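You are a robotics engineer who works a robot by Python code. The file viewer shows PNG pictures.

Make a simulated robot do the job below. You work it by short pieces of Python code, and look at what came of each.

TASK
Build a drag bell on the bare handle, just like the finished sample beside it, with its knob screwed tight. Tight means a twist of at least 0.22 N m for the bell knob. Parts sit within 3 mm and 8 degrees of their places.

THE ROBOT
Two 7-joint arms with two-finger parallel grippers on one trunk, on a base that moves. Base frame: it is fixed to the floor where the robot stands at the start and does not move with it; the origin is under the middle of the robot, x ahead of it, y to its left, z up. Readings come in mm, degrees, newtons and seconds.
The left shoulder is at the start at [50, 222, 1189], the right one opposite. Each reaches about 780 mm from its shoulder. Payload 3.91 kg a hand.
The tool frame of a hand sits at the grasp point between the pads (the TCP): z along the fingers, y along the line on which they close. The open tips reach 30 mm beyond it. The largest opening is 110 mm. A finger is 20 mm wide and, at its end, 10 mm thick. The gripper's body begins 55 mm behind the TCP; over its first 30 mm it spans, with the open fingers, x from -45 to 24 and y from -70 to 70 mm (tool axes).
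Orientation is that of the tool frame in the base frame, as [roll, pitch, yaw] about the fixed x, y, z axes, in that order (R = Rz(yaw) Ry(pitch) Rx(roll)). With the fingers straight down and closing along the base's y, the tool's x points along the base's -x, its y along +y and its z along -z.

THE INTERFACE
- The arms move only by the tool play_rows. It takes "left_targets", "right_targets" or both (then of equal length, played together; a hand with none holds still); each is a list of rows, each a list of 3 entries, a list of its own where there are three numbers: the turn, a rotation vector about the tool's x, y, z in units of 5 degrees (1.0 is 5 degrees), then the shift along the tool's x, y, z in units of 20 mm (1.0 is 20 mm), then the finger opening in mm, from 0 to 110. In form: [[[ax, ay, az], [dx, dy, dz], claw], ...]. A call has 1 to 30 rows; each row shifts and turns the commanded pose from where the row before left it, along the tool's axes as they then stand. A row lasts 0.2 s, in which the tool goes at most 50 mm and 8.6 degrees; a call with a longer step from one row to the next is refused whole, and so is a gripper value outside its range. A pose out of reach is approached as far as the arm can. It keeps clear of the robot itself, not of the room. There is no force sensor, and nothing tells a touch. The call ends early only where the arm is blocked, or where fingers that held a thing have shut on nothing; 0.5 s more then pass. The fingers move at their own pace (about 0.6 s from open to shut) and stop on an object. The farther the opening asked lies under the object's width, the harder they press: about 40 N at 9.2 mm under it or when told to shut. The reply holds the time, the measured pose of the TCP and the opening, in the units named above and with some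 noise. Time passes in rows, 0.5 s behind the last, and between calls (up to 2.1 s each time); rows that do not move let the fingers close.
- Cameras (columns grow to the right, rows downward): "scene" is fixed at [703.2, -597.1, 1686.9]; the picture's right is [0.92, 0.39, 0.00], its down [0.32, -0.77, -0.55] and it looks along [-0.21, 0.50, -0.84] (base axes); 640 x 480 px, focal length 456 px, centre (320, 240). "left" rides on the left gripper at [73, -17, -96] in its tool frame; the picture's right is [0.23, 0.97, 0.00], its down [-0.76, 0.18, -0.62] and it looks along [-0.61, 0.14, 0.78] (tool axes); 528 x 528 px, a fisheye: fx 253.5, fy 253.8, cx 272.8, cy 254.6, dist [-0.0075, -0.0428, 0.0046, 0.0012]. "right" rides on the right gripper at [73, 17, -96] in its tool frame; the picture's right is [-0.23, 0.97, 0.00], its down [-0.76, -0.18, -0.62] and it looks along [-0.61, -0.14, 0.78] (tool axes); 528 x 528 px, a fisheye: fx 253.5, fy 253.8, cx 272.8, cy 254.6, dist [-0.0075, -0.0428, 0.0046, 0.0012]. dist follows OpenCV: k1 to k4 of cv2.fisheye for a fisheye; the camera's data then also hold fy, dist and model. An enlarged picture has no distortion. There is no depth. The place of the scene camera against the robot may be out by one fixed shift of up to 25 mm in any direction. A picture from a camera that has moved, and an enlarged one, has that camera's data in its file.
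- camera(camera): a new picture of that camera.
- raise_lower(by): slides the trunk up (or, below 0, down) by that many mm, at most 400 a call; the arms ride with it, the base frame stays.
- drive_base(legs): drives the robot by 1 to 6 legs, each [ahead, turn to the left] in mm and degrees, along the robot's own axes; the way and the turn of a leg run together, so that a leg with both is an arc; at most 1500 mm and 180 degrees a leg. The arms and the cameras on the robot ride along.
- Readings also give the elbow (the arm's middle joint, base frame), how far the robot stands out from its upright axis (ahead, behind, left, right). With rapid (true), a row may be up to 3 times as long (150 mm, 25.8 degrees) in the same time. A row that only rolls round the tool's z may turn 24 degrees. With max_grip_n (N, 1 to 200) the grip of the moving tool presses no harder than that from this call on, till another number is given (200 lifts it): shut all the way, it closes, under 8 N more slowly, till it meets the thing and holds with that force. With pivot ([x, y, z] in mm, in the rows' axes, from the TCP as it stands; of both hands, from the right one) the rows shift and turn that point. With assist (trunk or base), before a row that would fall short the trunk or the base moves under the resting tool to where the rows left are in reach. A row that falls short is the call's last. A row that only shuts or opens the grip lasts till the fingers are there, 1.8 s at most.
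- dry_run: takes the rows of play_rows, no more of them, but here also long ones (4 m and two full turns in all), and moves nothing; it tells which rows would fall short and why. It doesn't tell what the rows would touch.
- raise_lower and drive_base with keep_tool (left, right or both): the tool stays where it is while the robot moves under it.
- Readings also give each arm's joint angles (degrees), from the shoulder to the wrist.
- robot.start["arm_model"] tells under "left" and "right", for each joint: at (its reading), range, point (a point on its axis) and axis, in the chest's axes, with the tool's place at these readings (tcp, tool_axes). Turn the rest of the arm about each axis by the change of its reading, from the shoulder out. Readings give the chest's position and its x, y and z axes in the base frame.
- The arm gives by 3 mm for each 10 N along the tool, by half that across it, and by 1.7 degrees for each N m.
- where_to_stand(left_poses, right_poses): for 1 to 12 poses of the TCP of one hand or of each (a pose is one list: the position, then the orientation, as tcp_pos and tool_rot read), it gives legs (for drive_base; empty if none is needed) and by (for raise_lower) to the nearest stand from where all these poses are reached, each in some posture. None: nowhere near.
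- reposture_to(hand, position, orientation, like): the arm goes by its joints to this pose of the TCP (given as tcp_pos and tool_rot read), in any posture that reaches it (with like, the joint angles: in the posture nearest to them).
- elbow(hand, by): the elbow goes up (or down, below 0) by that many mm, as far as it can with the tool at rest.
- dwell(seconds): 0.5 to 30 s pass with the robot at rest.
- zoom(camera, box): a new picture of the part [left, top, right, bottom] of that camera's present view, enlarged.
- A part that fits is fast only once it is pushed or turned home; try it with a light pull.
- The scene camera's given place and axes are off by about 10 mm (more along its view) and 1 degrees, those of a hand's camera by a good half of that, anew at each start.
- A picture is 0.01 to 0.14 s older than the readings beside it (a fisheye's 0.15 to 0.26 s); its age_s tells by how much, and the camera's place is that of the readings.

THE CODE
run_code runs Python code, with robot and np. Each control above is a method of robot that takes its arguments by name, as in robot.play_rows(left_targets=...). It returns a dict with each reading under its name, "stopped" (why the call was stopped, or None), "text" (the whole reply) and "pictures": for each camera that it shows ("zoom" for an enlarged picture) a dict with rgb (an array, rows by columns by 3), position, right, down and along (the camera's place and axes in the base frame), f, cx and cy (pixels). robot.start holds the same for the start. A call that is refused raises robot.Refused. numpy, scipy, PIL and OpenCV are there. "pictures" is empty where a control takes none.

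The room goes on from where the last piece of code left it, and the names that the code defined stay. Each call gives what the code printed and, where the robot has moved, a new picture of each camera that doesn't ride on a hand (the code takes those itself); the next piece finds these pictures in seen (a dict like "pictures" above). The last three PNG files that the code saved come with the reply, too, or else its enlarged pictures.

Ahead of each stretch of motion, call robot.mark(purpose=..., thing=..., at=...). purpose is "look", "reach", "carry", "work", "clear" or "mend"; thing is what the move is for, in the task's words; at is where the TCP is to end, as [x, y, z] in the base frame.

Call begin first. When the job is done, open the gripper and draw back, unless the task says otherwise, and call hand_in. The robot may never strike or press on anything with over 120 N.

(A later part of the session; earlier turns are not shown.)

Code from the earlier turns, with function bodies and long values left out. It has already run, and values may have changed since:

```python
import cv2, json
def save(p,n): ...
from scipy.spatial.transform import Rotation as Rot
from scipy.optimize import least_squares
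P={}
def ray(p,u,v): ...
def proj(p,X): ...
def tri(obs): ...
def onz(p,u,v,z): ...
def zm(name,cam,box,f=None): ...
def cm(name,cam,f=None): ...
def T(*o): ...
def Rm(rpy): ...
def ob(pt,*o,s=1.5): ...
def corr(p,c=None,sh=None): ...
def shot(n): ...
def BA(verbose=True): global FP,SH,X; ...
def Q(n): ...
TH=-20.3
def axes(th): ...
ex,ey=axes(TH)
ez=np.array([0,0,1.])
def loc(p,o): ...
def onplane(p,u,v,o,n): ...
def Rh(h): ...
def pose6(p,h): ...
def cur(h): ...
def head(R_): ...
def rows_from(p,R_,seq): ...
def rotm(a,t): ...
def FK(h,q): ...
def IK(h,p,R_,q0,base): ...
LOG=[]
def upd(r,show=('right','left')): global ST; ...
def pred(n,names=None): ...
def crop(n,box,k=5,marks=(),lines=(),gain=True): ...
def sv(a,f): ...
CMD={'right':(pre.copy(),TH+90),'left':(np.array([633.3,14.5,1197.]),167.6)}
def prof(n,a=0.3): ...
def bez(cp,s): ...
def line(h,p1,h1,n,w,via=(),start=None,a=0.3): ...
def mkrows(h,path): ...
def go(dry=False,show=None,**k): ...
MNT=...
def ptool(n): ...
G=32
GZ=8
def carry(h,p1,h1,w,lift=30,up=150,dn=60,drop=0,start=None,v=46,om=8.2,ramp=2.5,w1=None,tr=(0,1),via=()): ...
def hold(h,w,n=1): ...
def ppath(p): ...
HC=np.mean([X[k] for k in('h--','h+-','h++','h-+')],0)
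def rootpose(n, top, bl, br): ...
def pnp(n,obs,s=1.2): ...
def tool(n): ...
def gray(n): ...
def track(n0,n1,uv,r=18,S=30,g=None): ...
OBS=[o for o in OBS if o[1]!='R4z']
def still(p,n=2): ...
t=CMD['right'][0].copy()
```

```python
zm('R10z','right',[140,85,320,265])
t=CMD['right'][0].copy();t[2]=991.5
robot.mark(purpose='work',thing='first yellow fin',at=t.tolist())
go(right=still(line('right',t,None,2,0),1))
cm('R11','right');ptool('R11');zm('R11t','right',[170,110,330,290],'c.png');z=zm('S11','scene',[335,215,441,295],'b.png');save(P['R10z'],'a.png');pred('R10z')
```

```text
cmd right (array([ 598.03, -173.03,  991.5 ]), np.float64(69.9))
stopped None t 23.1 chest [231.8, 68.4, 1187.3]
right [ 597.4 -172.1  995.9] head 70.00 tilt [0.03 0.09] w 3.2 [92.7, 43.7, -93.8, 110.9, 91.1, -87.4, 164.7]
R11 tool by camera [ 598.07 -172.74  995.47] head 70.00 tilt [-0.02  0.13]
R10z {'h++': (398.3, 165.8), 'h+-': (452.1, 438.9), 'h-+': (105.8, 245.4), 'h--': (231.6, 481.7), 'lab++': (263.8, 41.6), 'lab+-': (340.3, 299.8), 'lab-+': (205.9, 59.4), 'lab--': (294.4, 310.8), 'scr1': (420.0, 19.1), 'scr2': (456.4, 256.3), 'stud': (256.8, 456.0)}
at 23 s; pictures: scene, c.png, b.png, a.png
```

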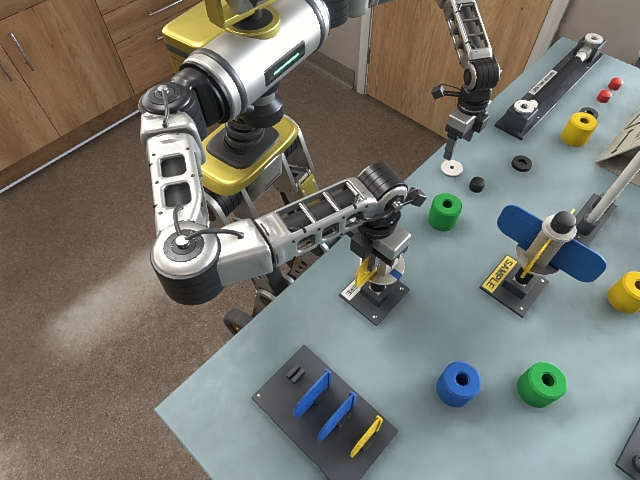

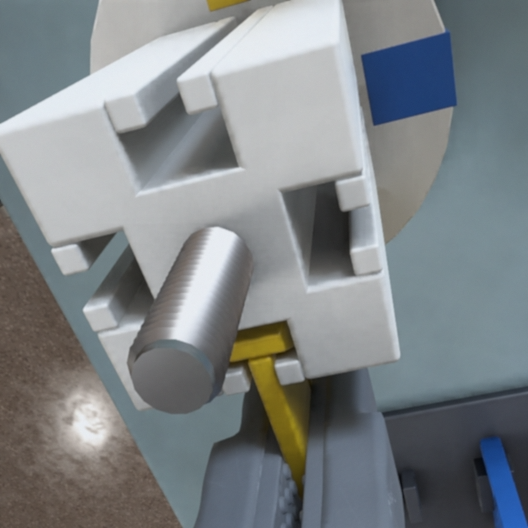

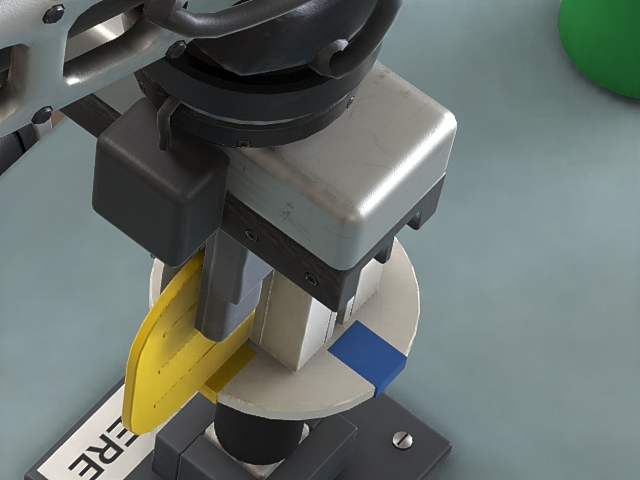

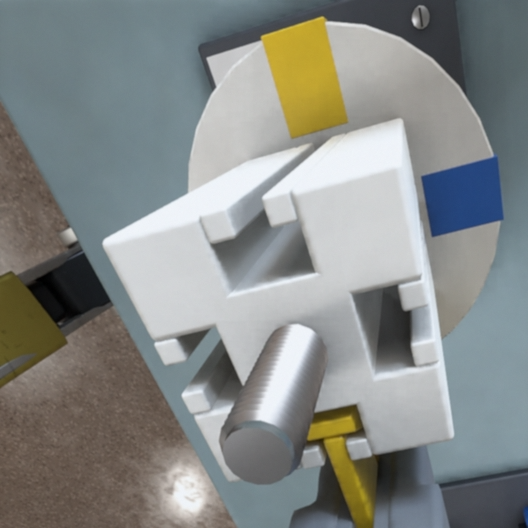

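```python
ob('h+-',('R10z',454,437));ob('h-+',('R10z',103,243));ob('stud',('R10z',257,454.5));ob('scr1',('R10z',420,17));ob('h--',('R10z',229,480))
g4=X['f4']-G*ey-GZ*ez
pr=hold('right',26)+carry('right',g4,TH+90,26,lift=50,up=45,dn=70,drop=50,v=42);pr=still(pr,1);ppath(pr)
if go(dry=True,right=pr):
    robot.mark(purpose='reach',thing='second yellow fin',at=g4.tolist())
    go(right=pr)
    cm('R12','right');ptool('R12');zm('R12t','right',[190,130,330,290],'a.png');pred('R12t');zm('S12','scene',[335,215,441,295],'b.png')
```

```text
[[1, -48, 992, 70, 26], [1, -48, 1000, 70, 26], [1, -48, 1024, 70, 26], [11, -60, 1053, 70, 26], [38, -90, 1049, 70, 26], [63, -120, 1039, 70, 26], [88, -149, 1025, 70, 26], [112, -177, 1009, 70, 26], [136, -205, 990, 70, 26], [158, -230, 968, 70, 26], [176, -251, 939, 70, 26], [180, -256, 902, 70, 26], [180, -256, 877, 70, 26], [180, -256, 869, 70, 26], [180, -256, 869, 70, 26]]
right_targets 15 max step 40.57396939237651 turn 0.028282017292062745
every row is in reach
cmd right (array([ 693.57, -430.64,  869.05]), 69.7)
stopped None t 26.5 chest [233.0, 66.7, 1189.8]
right [ 692.9 -430.   868.9] head 69.50 tilt [-0.04 -0.09] w 25.7 [77.4, 41.3, -94.1, 48.6, 90.9, -74.5, 105.6]
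R12 tool by camera [ 695.59 -430.85  870.54] head 69.50 tilt [ 0.08 -0.09]
R12t {'f4': (203.0, 325.1), 'scr6': (425.8, 449.8)}
at 27 s; pictures: scene, a.png, b.png
```

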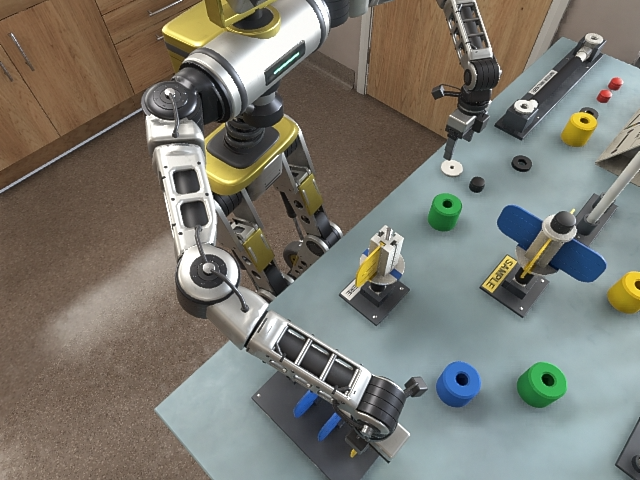

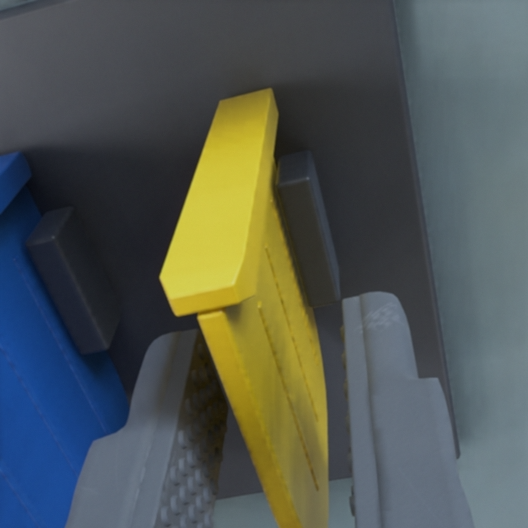

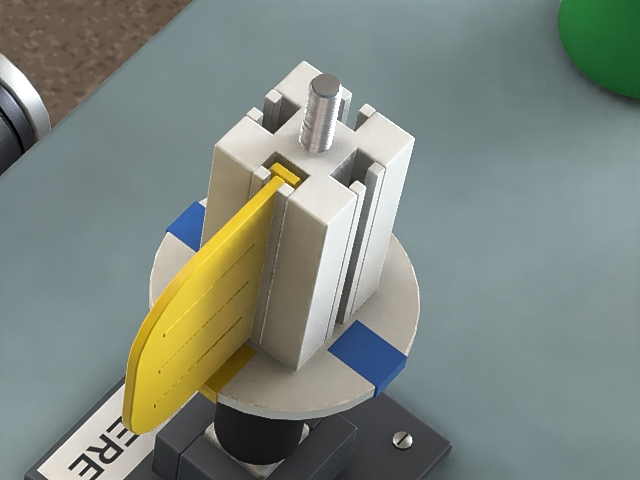

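```python
def clear(path,L=40,placed=()):
    m1=m2=1e9;pts=[(CMD['right'][0],CMD['right'][1])]+[(p,a) for p,a,w in path];out=[]
    for (p,a),(q,b) in zip(pts[:-1],pts[1:]):
        m1=m2=1e9
        for t in np.linspace(0,1,6):
            c=p+(q-p)*t;x=Rh(a+(b-a)*t)[:,0]
            for s in np.linspace(-L,36,20):
                e=loc(c+s*x-81*ez,HC)
                m1=min(m1,np.hypot(max(0,np.hypot(e[0],e[1])-4.5),max(0,e[2]-1033)))
                for bx in [(-22,22,-22,22,1003)]+list(placed):
                    m2=min(m2,np.linalg.norm([max(0,bx[0]-e[0],e[0]-bx[1]),max(0,bx[2]-e[1],e[1]-bx[3]),max(0,e[2]-bx[4])]))
        out.append((int(m1),int(m2)))
    print(out)
BIAS=0.8*ex-0.3*ey
def slot_t(h,z=1090): R_=Rh(h);t=HC+BIAS-47.6*R_[:,0]+0.4*R_[:,1];t[2]=z;return t
t2=slot_t(TH+270)
pr=still(hold('right',0)+carry('right',t2,TH+270.1,0,lift=35,up=220,dn=110,drop=12,v=40,tr=(0.02,0.92)),2);ppath(pr)
clear(pr,40,[(-2,2,-86,0,1003),(54,66,-316,-222,877),(114,126,-316,-222,877)])
len(pr)<=30 and go(dry=True,right=pr)
print(len(pr))
```

```text
[[180, -256, 869, 70, 0], [180, -256, 877, 70, 0], [180, -256, 901, 70, 0], [179, -254, 938, 72, 0], [176, -249, 963, 80, 0], [173, -243, 980, 88, 0], [169, -237, 996, 96, 0], [164, -229, 1012, 104, 0], [159, -221, 1027, 112, 0], [153, -211, 1041, 120, 0], [147, -200, 1054, 128, 0], [140, -189, 1066, 136, 0], [133, -177, 1078, 144, 0], [126, -165, 1089, 152, 0], [119, -152, 1098, 160, 0], [111, -139, 1108, 169, 0], [103, -125, 1116, 177, 0], [94, -111, 1124, 185, 0], [86, -97, 1130, 193, 0], [77, -82, 1136, 201, 0], [68, -67, 1141, 209, 0], [59, -52, 1145, 217, 0], [50, -37, 1148, 225, 0], [41, -22, 1149, 233, 0], [32, -5, 1149, 241, 0], [17, 19, 1144, 249, 0], [3, 44, 1121, 250, 0], [0, 47, 1098, 250, 0], [0, 47, 1090, 250, 0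], [0, 47, 1090, 250, 0], [0, 47, 1090, 250, 0]]
[(280, 54), (280, 54), (280, 54), (276, 51), (267, 44), (259, 42), (250, 43), (241, 49), (231, 60), (221, 73), (211, 86), (200, 100), (190, 113), (179, 115), (169, 105), (158, 96), (147, 88), (136, 82), (124, 77), (110, 73), (95, 71), (79, 71), (65, 71), (54, 67), (44, 65), (32, 59), (7, 37), (4, 13), (6, 6), (6, 6), (6, 6)]
31
at 27 s; pictures: none, as the robot has not moved
```

```python
pr=still(hold('right',0)+carry('right',t2,TH+270.1,0,lift=35,up=220,dn=100,drop=22,v=44,om=8.5,tr=(0.0,0.96)),2);print(len(pr))
clear(pr,40,[(-2,2,-86,0,1003),(54,66,-316,-222,877),(114,126,-316,-222,877)])
def look(i):
    cm(f'R{i}','right');ptool(f'R{i}');zm(f'R{i}z','right',[200,85,300,185],'a.png');zm(f'R{i}t','right',[190,130,330,290]);zm(f'S{i}','scene',[335,205,441,285],'b.png')
    zm(f'R{i}zz','right',[225,125,295,195]);sv(crop(f'R{i}zz',(40,100,480,400),2),'c.png')
if len(pr)<=30 and go(dry=True,right=pr):
    robot.mark(purpose='carry',thing='second yellow fin',at=(t2-95*ez).tolist())
    go(right=pr);look(13)
    print([track('R8z','R13z',uv,S=40)-uv for uv in[(435,420),(202,476),(109,205)]])
    print([track('R4t','R13t',uv,r=14)-uv for uv in[(215,325),(243,305)]])
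```

```text
30
[(280, 54), (280, 54), (280, 54), (275, 49), (267, 42), (258, 41), (249, 42), (239, 50), (229, 62), (218, 76), (206, 91), (195, 106), (183, 120), (172, 108), (160, 98), (148, 89), (136, 82), (124, 76), (110, 73), (94, 72), (79, 72), (65, 72), (53, 70), (45, 68), (35, 64), (11, 40), (5, 14), (6, 6), (6, 6), (6, 6)]
right_targets 30 max step 37.20350860101194 turn 8.201845930579273
every row is in reach
cmd right (array([ 630.3 ,  -83.45, 1090.  ]), 249.8)
stopped None t 32.9 chest [232.8, 67.0, 1188.7]
right [ 631.9  -84.  1087.1] head -110.50 tilt [-0.02  0.22] w 3.0 [101.0, 25.1, -87.0, 97.5, 101.2, -96.1, -8.7]
R13 tool by camera [ 632.54  -84.84 1087.24] head -110.58 tilt [-0.22  0.37]
[array([  4.96, -24.56]), array([  5.08, -22.1 ]), array([  1.69, -25.2 ])]
[array([4.65, 7.93]), array([ 6.22, 25.25])]
at 33 s; pictures: scene, a.png, b.png, c.png
```

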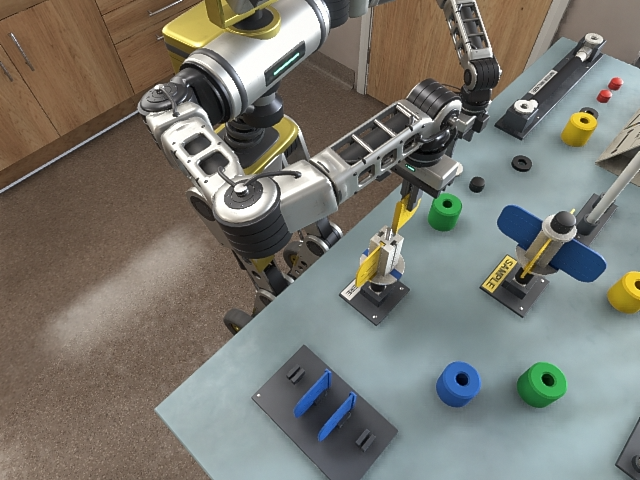

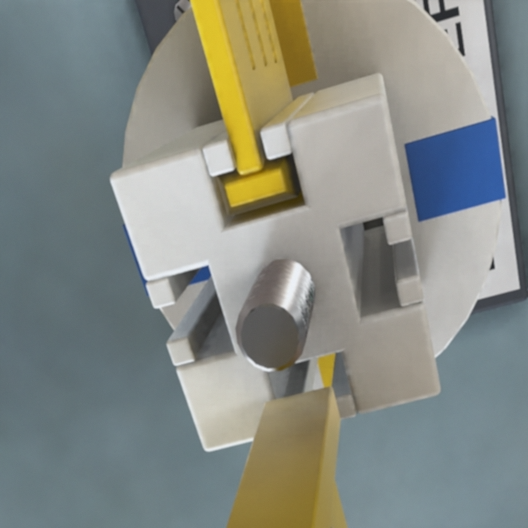

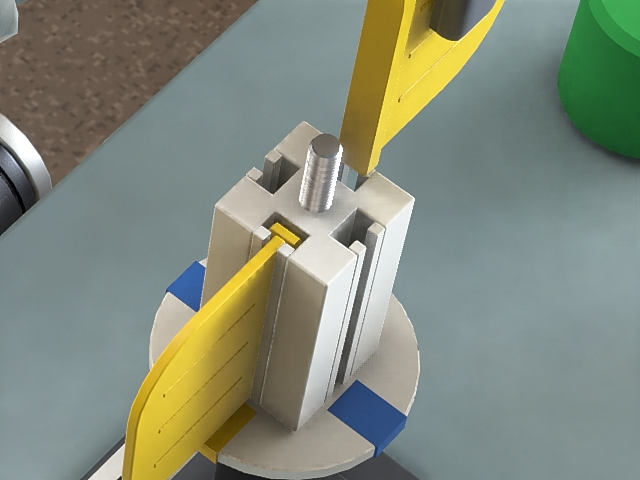

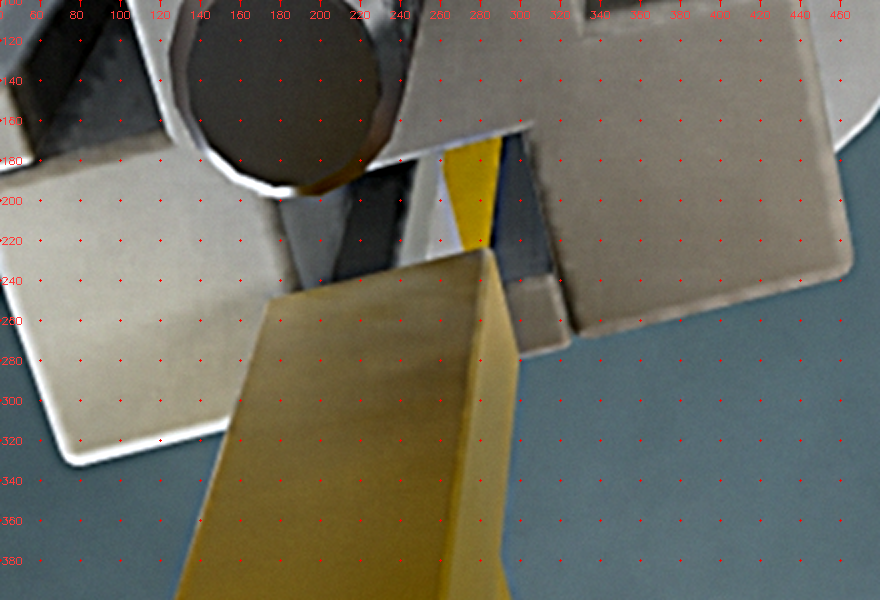

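```python
upd(robot.dwell(seconds=0.5),('right',));look(14)
print([track('R13z','R14z',uv,S=40)-uv for uv in[(439,394),(206,451),(111,177)]],track('S13','S14',(372,172))-[372,172])
sv(np.hstack([crop('R9z',(90,170,450,490),2),crop('R14t',(150,80,300,400),2)]),'b.png')
```

```text
stopped None t 33.4 chest [232.8, 67.0, 1188.7]
right [ 632.   -84.  1087.4] head -110.50 tilt [-0.02  0.22] w 3.0 [101.0, 25.1, -86.9, 97.5, 101.2, -96.1, -8.7]
R14 tool by camera [ 632.54  -84.84 1087.54] head -110.58 tilt [-0.23  0.37]
[array([-0.02,  0.65]), array([0.53, 0.63]), array([0.66, 1.35])] [ 0.01 -0.01]
at 33 s; pictures: scene, a.png, c.png, b.png
```

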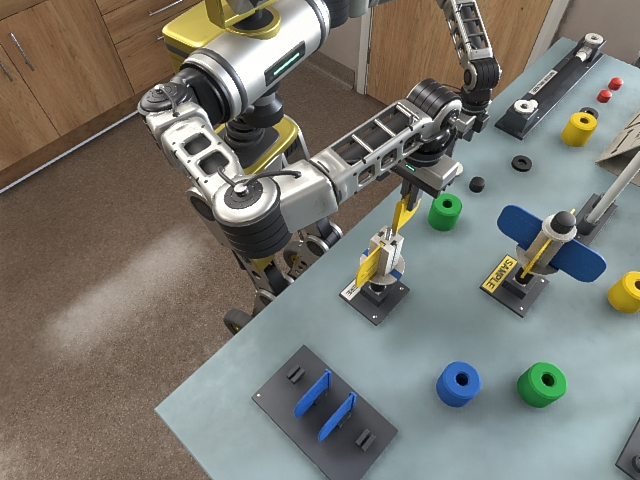

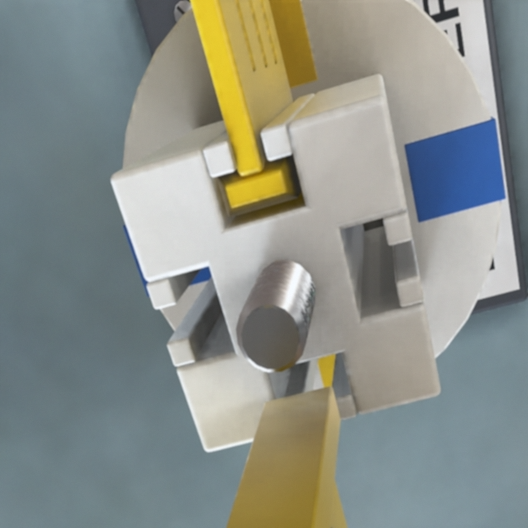

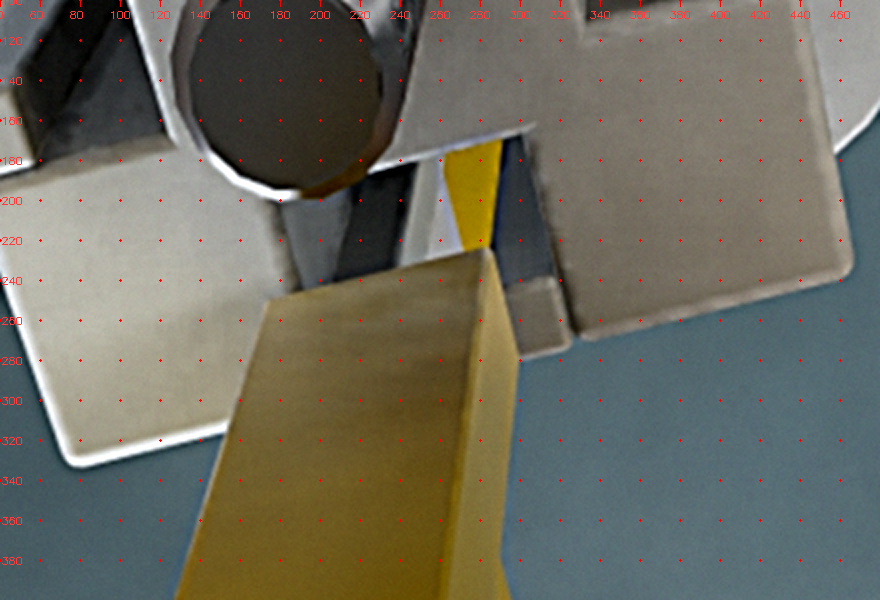

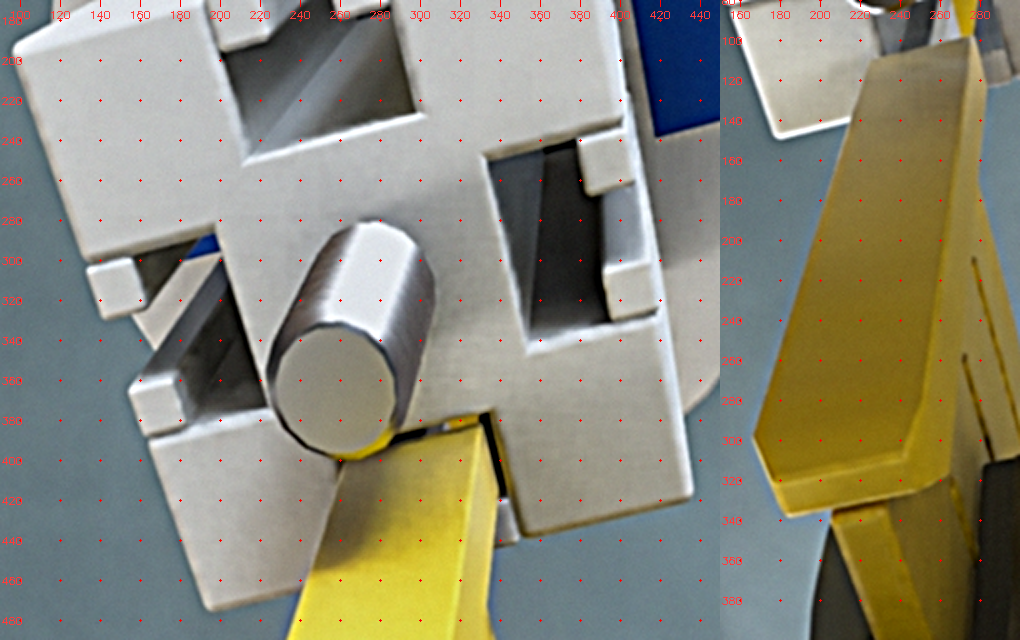

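```python
def intool(n):
    p=dict(P[n]);t,M=MNT[p['cam']];p['position']=t.copy();p['right'],p['down'],p['along']=M.T;return corr(p)
def rel(i,NL,NR,FL,stud,top,bl,br,ztop=-8):
    q=intool(f'R{i}z');p,R_=tool(f'R{i}z');dn=R_.T@(-ez)
    M=np.array([[-21.7,-21.7,0],[-21.7,21.7,0],[21.7,-21.7,0],[0,0,-30.3]])
    Rt=Rot.from_rotvec(np.cross([0,0,1],dn)).as_matrix()
    f=lambda x:(proj(q,x[:3]+M@(Rt@rotm([0,0,1],np.radians(x[3]))).T)-np.array([NL,NR,FL,stud])).ravel()
    so=least_squares(f,[47,0,85,0]);x=so.x;Rh_=Rt@rotm([0,0,1],np.radians(x[3]))
    a=onz(intool(f'R{i}t' if f'R{i}t' in P else 'R4t'),*top,ztop);q2=intool('R9zz')
    b1,b2=onz(q2,*bl,ztop+84.5),onz(q2,*br,ztop+84.5);b=(b1+b2)/2-[2.85,0,0]
    o=lambda c:Rh_.T@(c-x[:3])+[14.4,0,0]
    print(i,'hub in tool',x,'res',np.abs(so.fun).max().round(1),'tilt',np.degrees(dn[:2]),'| root w %.2f yaw %.1f'%(np.linalg.norm(b1-b2),np.degrees(np.arctan2((b1-b2)[0],(b2-b1)[1]))),'top',a,'bottom',b,'\n   offset(inward,side,down) top',o(a),'bottom',o(b))
    return o(b)
rel(9,(193,475),(436,418),(96,195),(257.5,365.5),(208,315),(171,241),(283,214))
rel(7,(191,468),(426,411),(96,195),(249.5,356),(208,315),(171,241),(283,214))
rel(8,(201,476),(435,420),(108,205.5),(263,370),(208,315),(171,241),(283,214))
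o=rel(14,(205,452),(440,394),(110,178),(268,338),(211,322.5),(173,249.5),(284.5,223))
```

```text
9 hub in tool [48.09 -0.09 76.39  0.08] res 1.4 tilt [-0.13  0.08] | root w 11.67 yaw 0.3 top [33.57 -0.53 -8.  ] bottom [33.54 -0.12 76.5 ] 
   offset(inward,side,down) top [ -0.3   -0.3  -84.36] bottom [-0.15 -0.01  0.14]
7 hub in tool [47.94 -1.72 82.26 -0.18] res 1.8 tilt [-0.07  0.08] | root w 11.67 yaw 0.3 top [33.57 -0.53 -8.  ] bottom [33.54 -0.12 76.5 ] 
   offset(inward,side,down) top [ -0.08   1.27 -90.24] bottom [-0.01  1.57 -5.74]
8 hub in tool [46.09 -0.36 81.84 -0.02] res 0.8 tilt [-0.08  0.09] | root w 11.67 yaw 0.3 top [33.57 -0.53 -8.  ] bottom [33.54 -0.12 76.5 ] 
   offset(inward,side,down) top [  1.76  -0.03 -89.82] bottom [ 1.84  0.25 -5.32]
14 hub in tool [49.52  1.05 84.03 -0.44] res 1.5 tilt [ 0.27 -0.34] | root w 11.65 yaw 0.4 top [32.42 -0.49 -8.  ] bottom [32.69 -0.18 76.5 ] 
   offset(inward,side,down) top [ -2.25  -2.23 -92.09] bottom [-2.39 -1.4  -7.6 ]
at 33 s; pictures: none, as the robot has not moved
```

```python
def nudge(h,d,rv=(0,0,0),piv=(33,0,76.5),w=0,n=2,holdn=2):
    p0,a=CMD[h];R0=Rh(a);piv=np.array(piv,float);seq=[]
    for s in list(prof(n))+[1]*holdn:
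        S=Rot.from_rotvec(np.radians(rv)*s).as_matrix();seq.append((p0+R0@(np.array(d)*s+piv-S@piv),R0@S,w))
    return upd(robot.play_rows(**{h+'_targets':rows_from(p0,R0,seq)}),(h,))
nudge('right',[2.3,1.4,0],[0.34,0.27,-0.44]);CMD['right'][0][2]=1087
look(15)
def trk(i0,i1,pts,S=40): return [track(f'R{i0}z',f'R{i1}z',uv,S=S) for uv in pts]
pts=trk(14,15,[(205,452),(440,394),(110,178)])+[track('R14z','R15z',(268,338),r=36)]
o=rel(15,*pts,(211,322.5),(173,249.5),(284.5,223))
```

```text
stopped None t 34.3 chest [232.9, 67.0, 1188.7]
right [ 628.2  -84.9 1088.2] head -110.10 tilt [ 0.06 -0.13] w 3.0 [101.2, 25.4, -86.9, 98.5, 101.1, -96.3, -8.5]
R15 tool by camera [ 629.82  -84.57 1088.44] head -110.00 tilt [ 0.26 -0.14]
15 hub in tool [47.16 -1.09 84.78  0.01] res 1.8 tilt [-0.04  0.29] | root w 11.65 yaw 0.4 top [32.42 -0.49 -8.  ] bottom [32.69 -0.18 76.5 ] 
   offset(inward,side,down) top [ -0.4    1.07 -92.76] bottom [-0.08  0.96 -8.26]
at 34 s; pictures: scene, a.png, b.png, c.png
```

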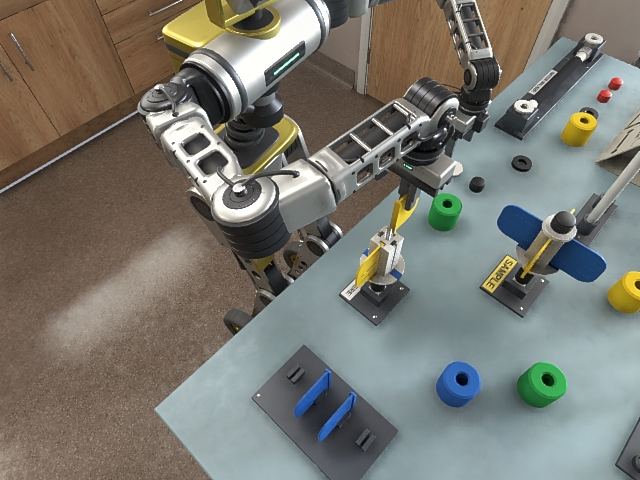

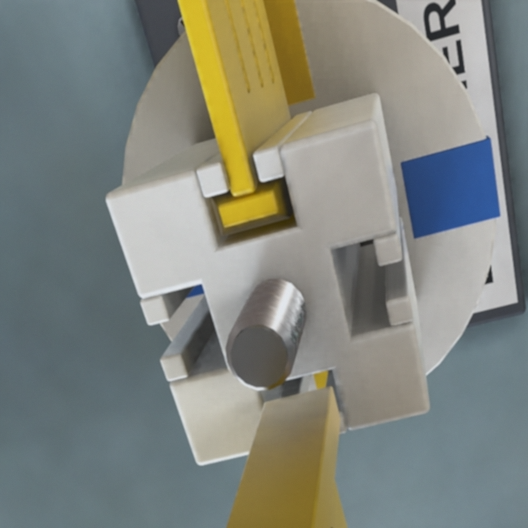

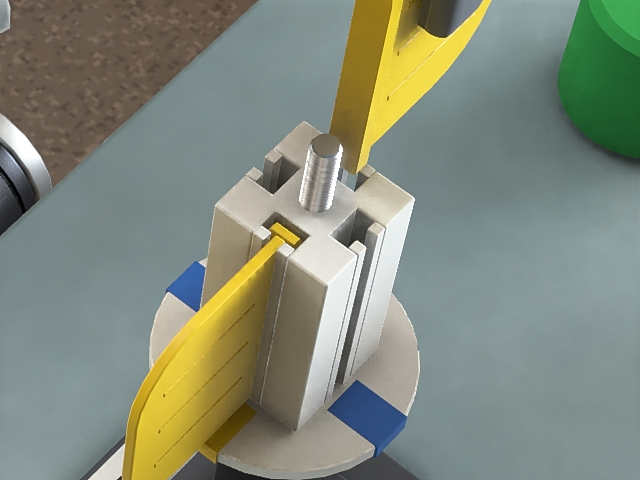

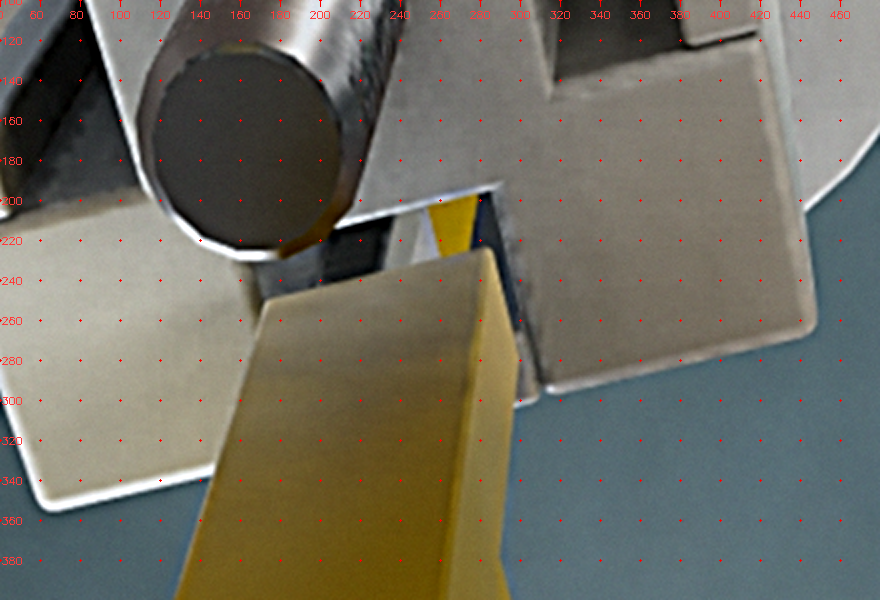

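```python
R_=Rh(CMD['right'][1]);t=CMD['right'][0]-0.65*R_[:,1]
a=CMD['right'][1]
go(right=still([(t-0.3*ez,a,0),(t-1.5*ez,a,0),(t-4.5*ez,a,0),(t-7*ez,a,0)],2));look(16)
pts=trk(14,16,[(205,452),(440,394),(110,178)])+[track('R14z','R16z',(268,338),r=36)]
o=rel(16,*pts,(211,322.5),(173,249.5),(284.5,223))
```

```text
cmd right (array([ 630.91,  -83.67, 1080.  ]), 249.8)
stopped None t 35.6 chest [232.9, 67.0, 1188.7]
right [ 628.5  -86.2 1082. ] head -110.10 tilt [ 0.06 -0.13] w 3.0 [100.5, 25.7, -87.3, 99.0, 100.3, -95.7, -8.4]
R16 tool by camera [ 629.94  -85.92 1081.72] head -110.01 tilt [ 0.08 -0.22]
16 hub in tool [52.48 -0.09 84.43 -3.83] res 116.7 tilt [-0.18  0.15] | root w 11.65 yaw 0.4 top [32.42 -0.49 -8.  ] bottom [32.69 -0.18 76.5 ] 
   offset(inward,side,down) top [ -5.89  -1.51 -92.36] bottom [-5.37 -1.38 -7.86]
at 36 s; pictures: scene, a.png, b.png, c.png
```

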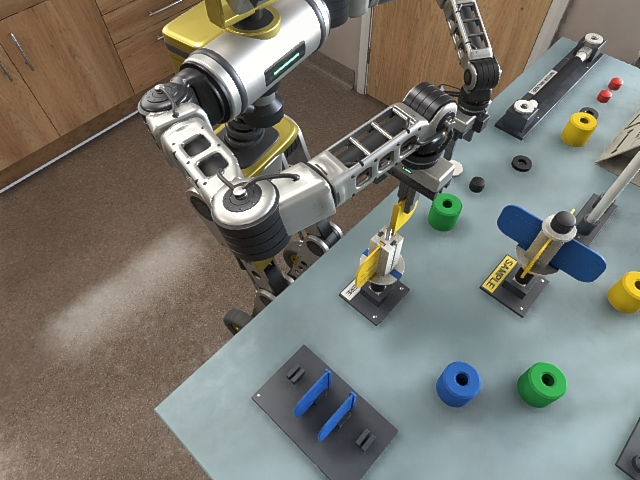

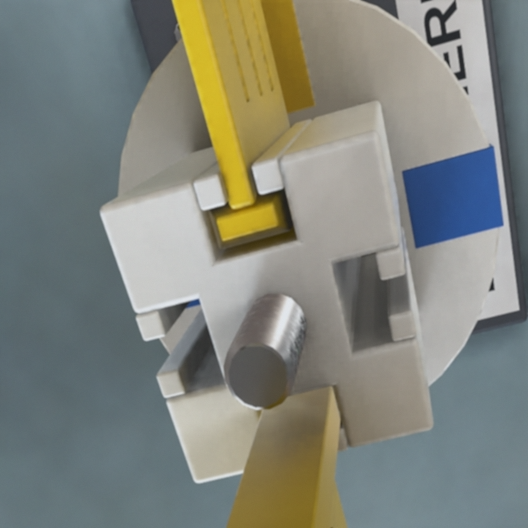

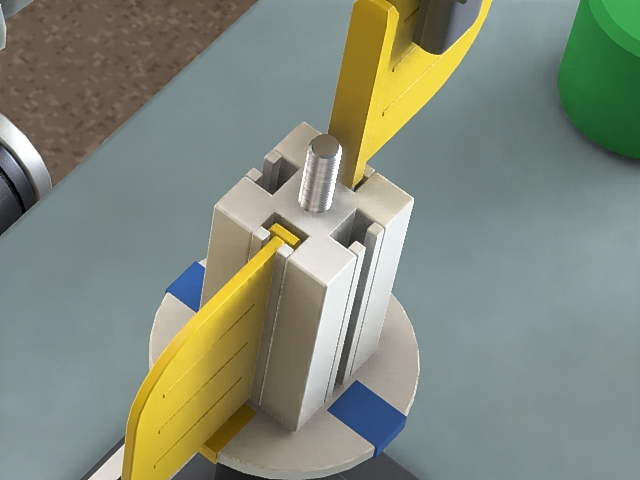

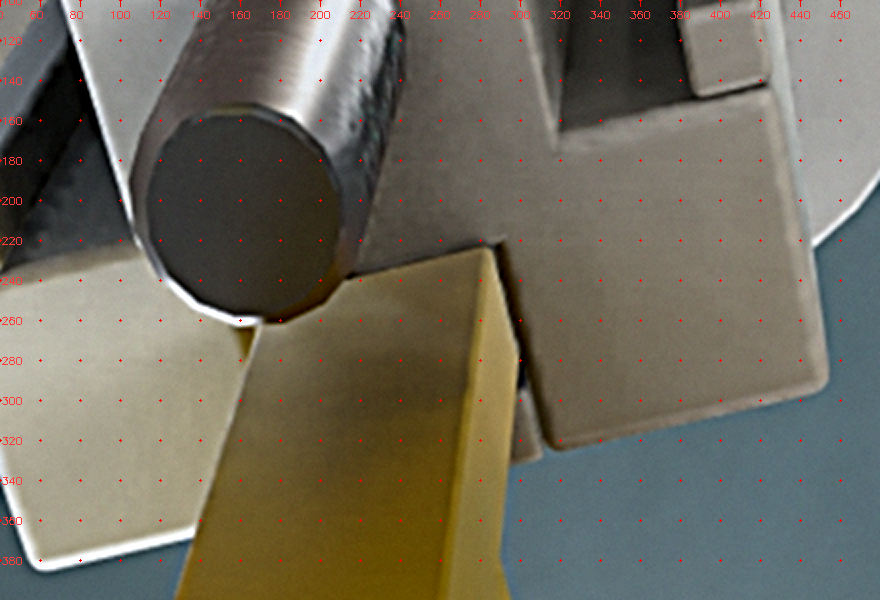

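```python
t=CMD['right'][0]-0.6*R_[:,0]-0.2*R_[:,1];t[2]=991.5
go(right=still(line('right',t,None,9,0),2))
cm('R17','right');ptool('R17');zm('R17z','right',[140,85,320,265],'a.png');z=zm('S17','scene',[335,205,441,285],'b.png');pred('R17z')
```

```text
cmd right (array([631.3 , -83.18, 991.5 ]), np.float64(249.8))
stopped None t 37.9 chest [231.4, 66.3, 1189.2]
right [628.6 -82.9 995. ] head -110.00 tilt [-0.01 -0.32] w 3.0 [92.1, 25.7, -93.5, 101.0, 91.2, -87.4, -7.2]
R17 tool by camera [629.2  -84.17 994.28] head -110.01 tilt [ 0.06 -0.43]
R17z {'h++': (235.8, 490.3), 'h+-': (113.1, 256.0), 'h-+': (458.6, 448.1), 'h--': (405.6, 176.1), 'lab++': (455.1, 278.0), 'lab+-': (410.7, 2.6), 'lab-+': (505.1, 266.7), 'scr1': (331.9, 291.7), 'scr2': (266.8, 73.7), 'slab+-': (181.7, 516.7), 'slab--': (215.3, 510.4), 'stud': (270.3, 469.1)}
at 38 s; pictures: scene, a.png, b.png
```

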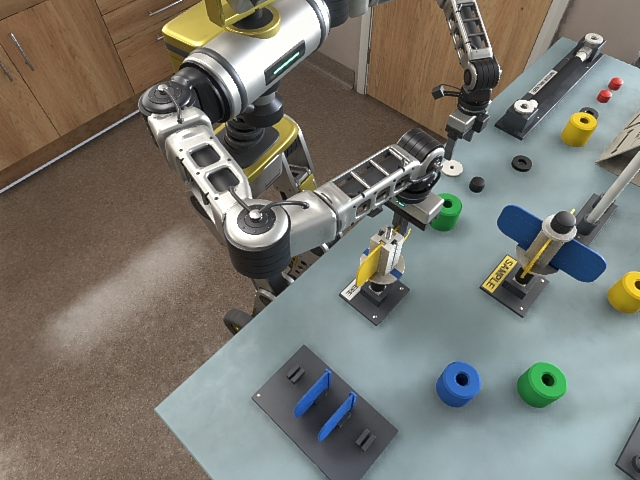

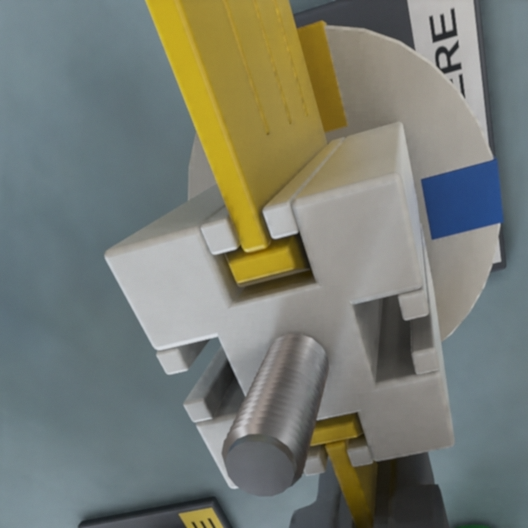

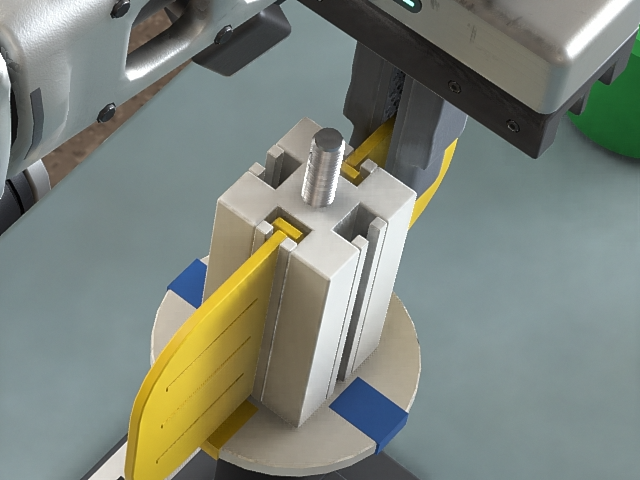

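```python
OFF={}
def getoff(h,n,st,cmd):
    p1,R1=tool(n);p2,R2=np.array(st[h+'_tcp_pos']),Rm(st[h+'_tool_rot'])
    return (p1+p2)/2-cmd[0],(Rot.from_matrix(R1@Rh(cmd[1]).T).as_rotvec()+Rot.from_matrix(R2@Rh(cmd[1]).T).as_rotvec())/2
def mkrows(h,path):
    dp,rv=OFF.get(h,(np.zeros(3),np.zeros(3)));n=len(path)
    k=1-np.clip((np.arange(n)-2)/max(1,n-8),0,1);E=lambda s:Rot.from_rotvec(rv*s).as_matrix()
    return rows_from(CMD[h][0]+dp,E(1)@Rh(CMD[h][1]),[(p+dp*s,E(s)@Rh(a),w) for (p,a,w),s in zip(path,k)])
OFF['right']=getoff('right','R16',LOG[-2],(np.array([630.91,-83.67,1080]),249.8));print(OFF)
g3=X['f3']-G*ey-GZ*ez
pr=still(hold('right',26)+carry('right',g3,TH+90.2,26,lift=60,up=70,dn=110,drop=50,v=44,om=8.5),1);ppath(pr)
if len(pr)<=30 and go(dry=True,right=pr):
    robot.mark(purpose='reach',thing='first blue fin',at=g3.tolist())
    go(right=pr);OFF.clear()
    cm('R18','right');ptool('R18');zm('R18t','right',[190,130,330,290],'a.png');pred('R18t');zm('S18','scene',[335,205,441,285],'b.png')
print(len(pr))
```

```text
{'right': (array([-1.69, -2.39,  1.86]), array([-0., -0.,  0.]))}
[[1, 48, 992, 250, 26], [1, 48, 1000, 250, 26], [1, 48, 1026, 250, 26], [4, 42, 1066, 248, 26], [12, 20, 1075, 240, 26], [18, 4, 1076, 232, 26], [24, -11, 1075, 224, 26], [30, -26, 1073, 215, 26], [36, -41, 1071, 207, 26], [42, -56, 1067, 199, 26], [48, -71, 1064, 190, 26], [54, -86, 1059, 182, 26], [59, -100, 1054, 173, 26], [65, -115, 1049, 165, 26], [70, -129, 1043, 157, 26], [76, -143, 1036, 148, 26], [81, -157, 1029, 140, 26], [87, -170, 1022, 131, 26], [92, -184, 1014, 123, 26], [97, -197, 1005, 115, 26], [102, -209, 996, 106, 26], [106, -221, 985, 98, 26], [111, -232, 974, 90, 26], [115, -242, 961, 81, 26], [119, -252, 942, 73, 26], [120, -256, 904, 70, 26], [120, -256, 878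, 70, 26], [120, -256, 869, 70, 26], [120, -256, 869, 70, 26]]
right_targets 29 max step 39.567467937065686 turn 8.388834290583166
every row is in reach
cmd right (array([ 637.4 , -409.82,  868.94]), 69.9)
stopped None t 44.1 chest [232.3, 67.5, 1186.7]
right [ 637.  -410.   870.7] head 70.20 tilt [-0.04 -0.41] w 26.0 [82.3, 54.6, -102.5, 74.6, 90.3, -70.7, 117.8]
R18 tool by camera [ 638.94 -409.52  871.69] head 70.17 tilt [ 0.09 -0.33]
R18t {'f3': (211.9, 321.0)}
29
at 44 s; pictures: scene, a.png, b.png
```

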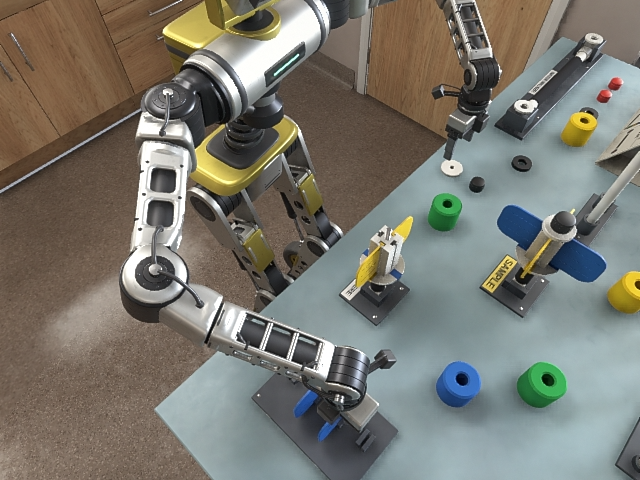

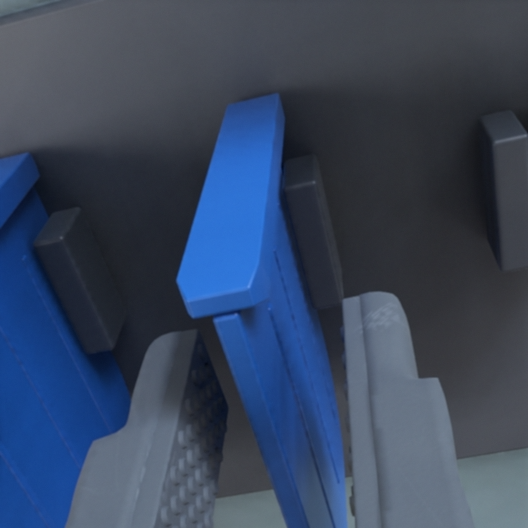

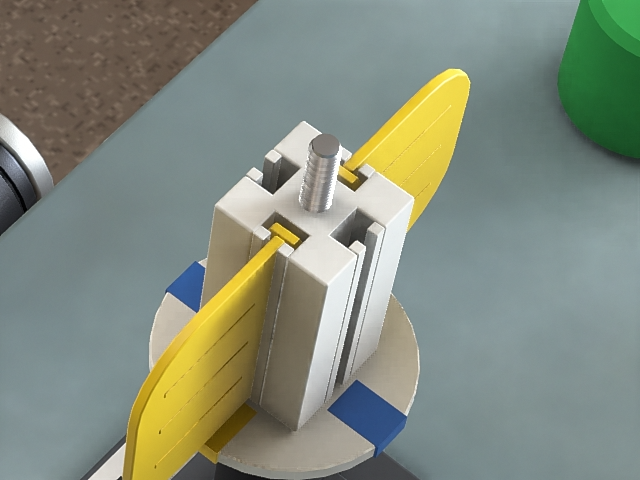

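```python
BIAS=np.zeros(3)
t3=slot_t(TH+180,1091.5)
pr=still(hold('right',0)+carry('right',t3,TH+180.1,0,lift=40,up=220,dn=90,drop=22,v=42,om=8.4,tr=(0.02,0.96)),3);ppath(pr)
clear(pr,60,[(-2,2,-86,86,1003),(54,66,-316,-222,877)])
if go(dry=True,right=pr):
    robot.mark(purpose='carry',thing='first blue fin',at=(t3-96*ez).tolist())
    go(right=pr);look(19)
    sv(np.hstack([crop('R19z',(90,160,460,490),2),crop('R19t',(150,80,300,410),2)]),'a.png')
```

```text
[[120, -256, 869, 70, 0], [120, -256, 877, 70, 0], [120, -256, 901, 70, 0], [120, -255, 938, 71, 0], [118, -249, 971, 77, 0], [116, -241, 998, 85, 0], [113, -229, 1024, 92, 0], [109, -215, 1049, 99, 0], [104, -198, 1071, 107, 0], [98, -178, 1091, 114, 0], [92, -156, 1109, 121, 0], [85, -133, 1125, 129, 0], [78, -108, 1137, 136, 0], [71, -82, 1146, 143, 0], [63, -55, 1151, 151, 0], [55, -25, 1148, 157, 0], [48, -1, 1123, 160, 0], [48, 0, 1099, 160, 0], [48, 0, 1092, 160, 0], [48, 0, 1092, 160, 0], [48, 0, 1092, 160, 0], [48, 0, 1092, 160, 0]]
[(246, 54), (246, 54), (246, 54), (244, 53), (237, 49), (227, 49), (215, 58), (200, 77), (183, 99), (164, 97), (144, 82), (122, 72), (102, 68), (82, 68), (63, 70), (42, 63), (11, 39), (7, 15), (7, 7), (7, 7), (7, 7), (7, 7)]
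right_targets 22 max step 37.51264126622177 turn 7.305751380412198
every row is in reach
cmd right (array([ 658.3 , -143.81, 1091.5 ]), 159.79999999999998)
stopped None t 48.9 chest [232.9, 67.8, 1188.9]
right [ 656.7 -142.9 1092.7] head 160.30 tilt [ 0.06 -0.13] w 3.2 [102.5, 30.6, -89.2, 92.2, 101.0, -96.7, 69.6]
R19 tool by camera [ 657.57 -142.15 1093.81] head 160.28 tilt [-0.05 -0.1 ]
at 49 s; pictures: scene, b.png, c.png, a.png
```

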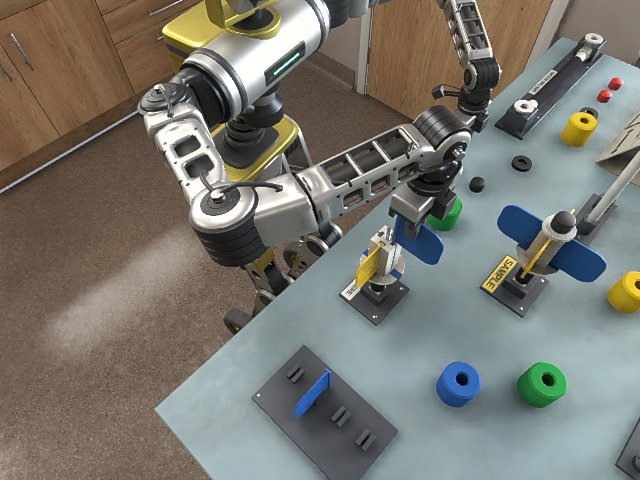

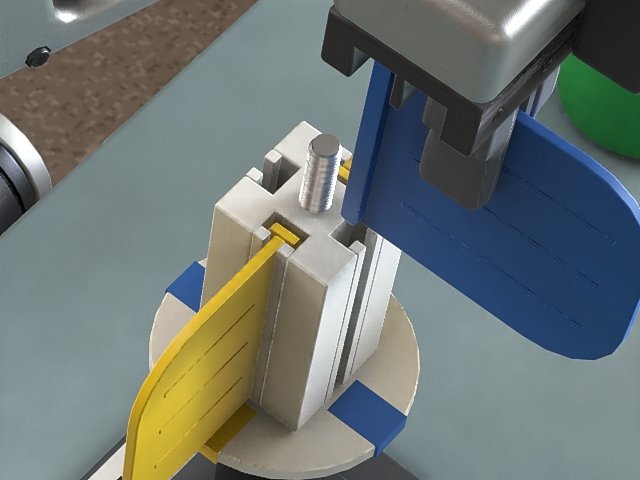

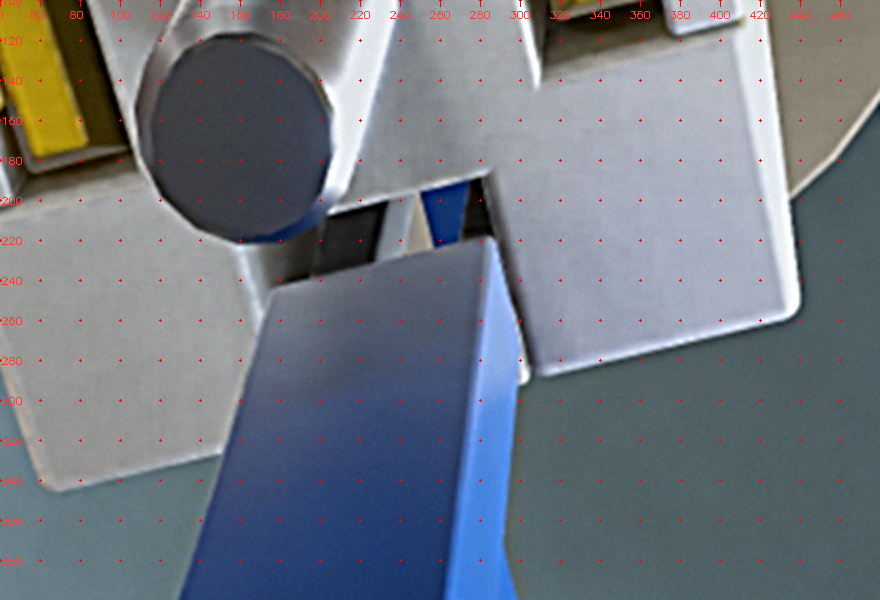

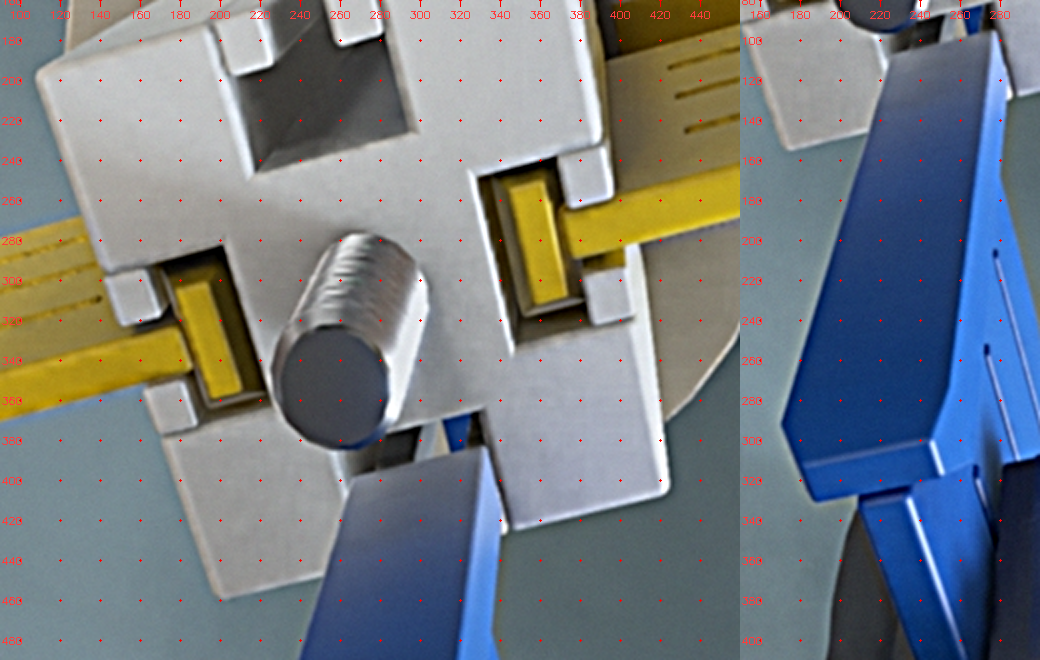

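```python
H19=[(199,459),(424.5,405.5),(109,197),(256,353)];F19=[(215.5,315),(175.5,245),(286.5,217.5)]
o=rel(19,*H19,*F19);o=rel(19,*H19,*F19,ztop=-6.5)
# root width in the picture gives the fin's height in the hand
for n,l,r in(('R4t',(164.5,291),(249,272)),('R14t',(167,298),(252,279)),('R19t',(171,292),(254,272.5))):
    print(n,np.linalg.norm(onz(intool(n),*l,-4)-onz(intool(n),*r,-4)))
print(loc(onplane(Q('S19'),341,215,HC-5*ey,ey),HC),loc(onplane(Q('S19'),357,224,HC-5*ey,ey),HC))
```

```text
19 hub in tool [46.67 -1.9  89.95 -0.01] res 1.7 tilt [-0.01  0.11] | root w 11.60 yaw -0.1 top [33.36  0.41 -8.  ] bottom [33.1   0.18 76.5 ] 
   offset(inward,side,down) top [  1.06   2.49 -97.94] bottom [  0.83   2.1  -13.44]
19 hub in tool [46.67 -1.9  89.95 -0.01] res 1.7 tilt [-0.01  0.11] | root w 11.70 yaw -0.1 top [32.54 -0.01 -6.5 ] bottom [32.72 -0.03 78.  ] 
   offset(inward,side,down) top [  0.24   2.07 -96.44] bottom [  0.45   1.89 -11.94]
R4t 11.546710932822208
R14t 11.685916836000178
R19t 11.376377809477459
[  12.5    -5.   1014.21] [  18.4    -5.   1015.37]
at 49 s; pictures: none, as the robot has not moved
```

```python
def step(d,n=2,holdn=3):
    p,a=CMD['right'];return go(right=still(line('right',p+Rh(a)@np.array(d,float),None,n,0),holdn))
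def remeasure(i0,i1,H,F,ztop):
    look(i1);pts=trk(i0,i1,H[:3],S=50);g=np.array(H[3])+np.mean(np.array(pts)-H[:3],0)
    return rel(i1,*pts,track(f'R{i0}z',f'R{i1}z',H[3],r=36,S=15,g=g),*F,ztop=ztop)
step([-0.5,-1.5,4]);o=remeasure(19,20,H19,F19,-6.5)
```

```text
cmd right (array([ 658.25, -145.39, 1087.5 ]), np.float64(159.79999999999998))
stopped None t 50.0 chest [232.8, 67.8, 1188.9]
right [ 657.1 -144.  1090.2] head 160.30 tilt [ 0.06 -0.13] w 3.2 [102.0, 30.9, -89.4, 92.2, 100.6, -96.4, 69.2]
R20 tool by camera [ 658.51 -144.65 1088.12] head 160.25 tilt [-0.14  0.04]
20 hub in tool [48.29 -0.12 86.01  0.33] res 2.0 tilt [-0.14  0.  ] | root w 11.70 yaw -0.1 top [32.54 -0.01 -6.5 ] bottom [32.72 -0.03 78.  ] 
   offset(inward,side,down) top [ -1.58   0.21 -92.47] bottom [-1.19  0.18 -7.97]
at 50 s; pictures: scene, a.png, b.png, c.png
```

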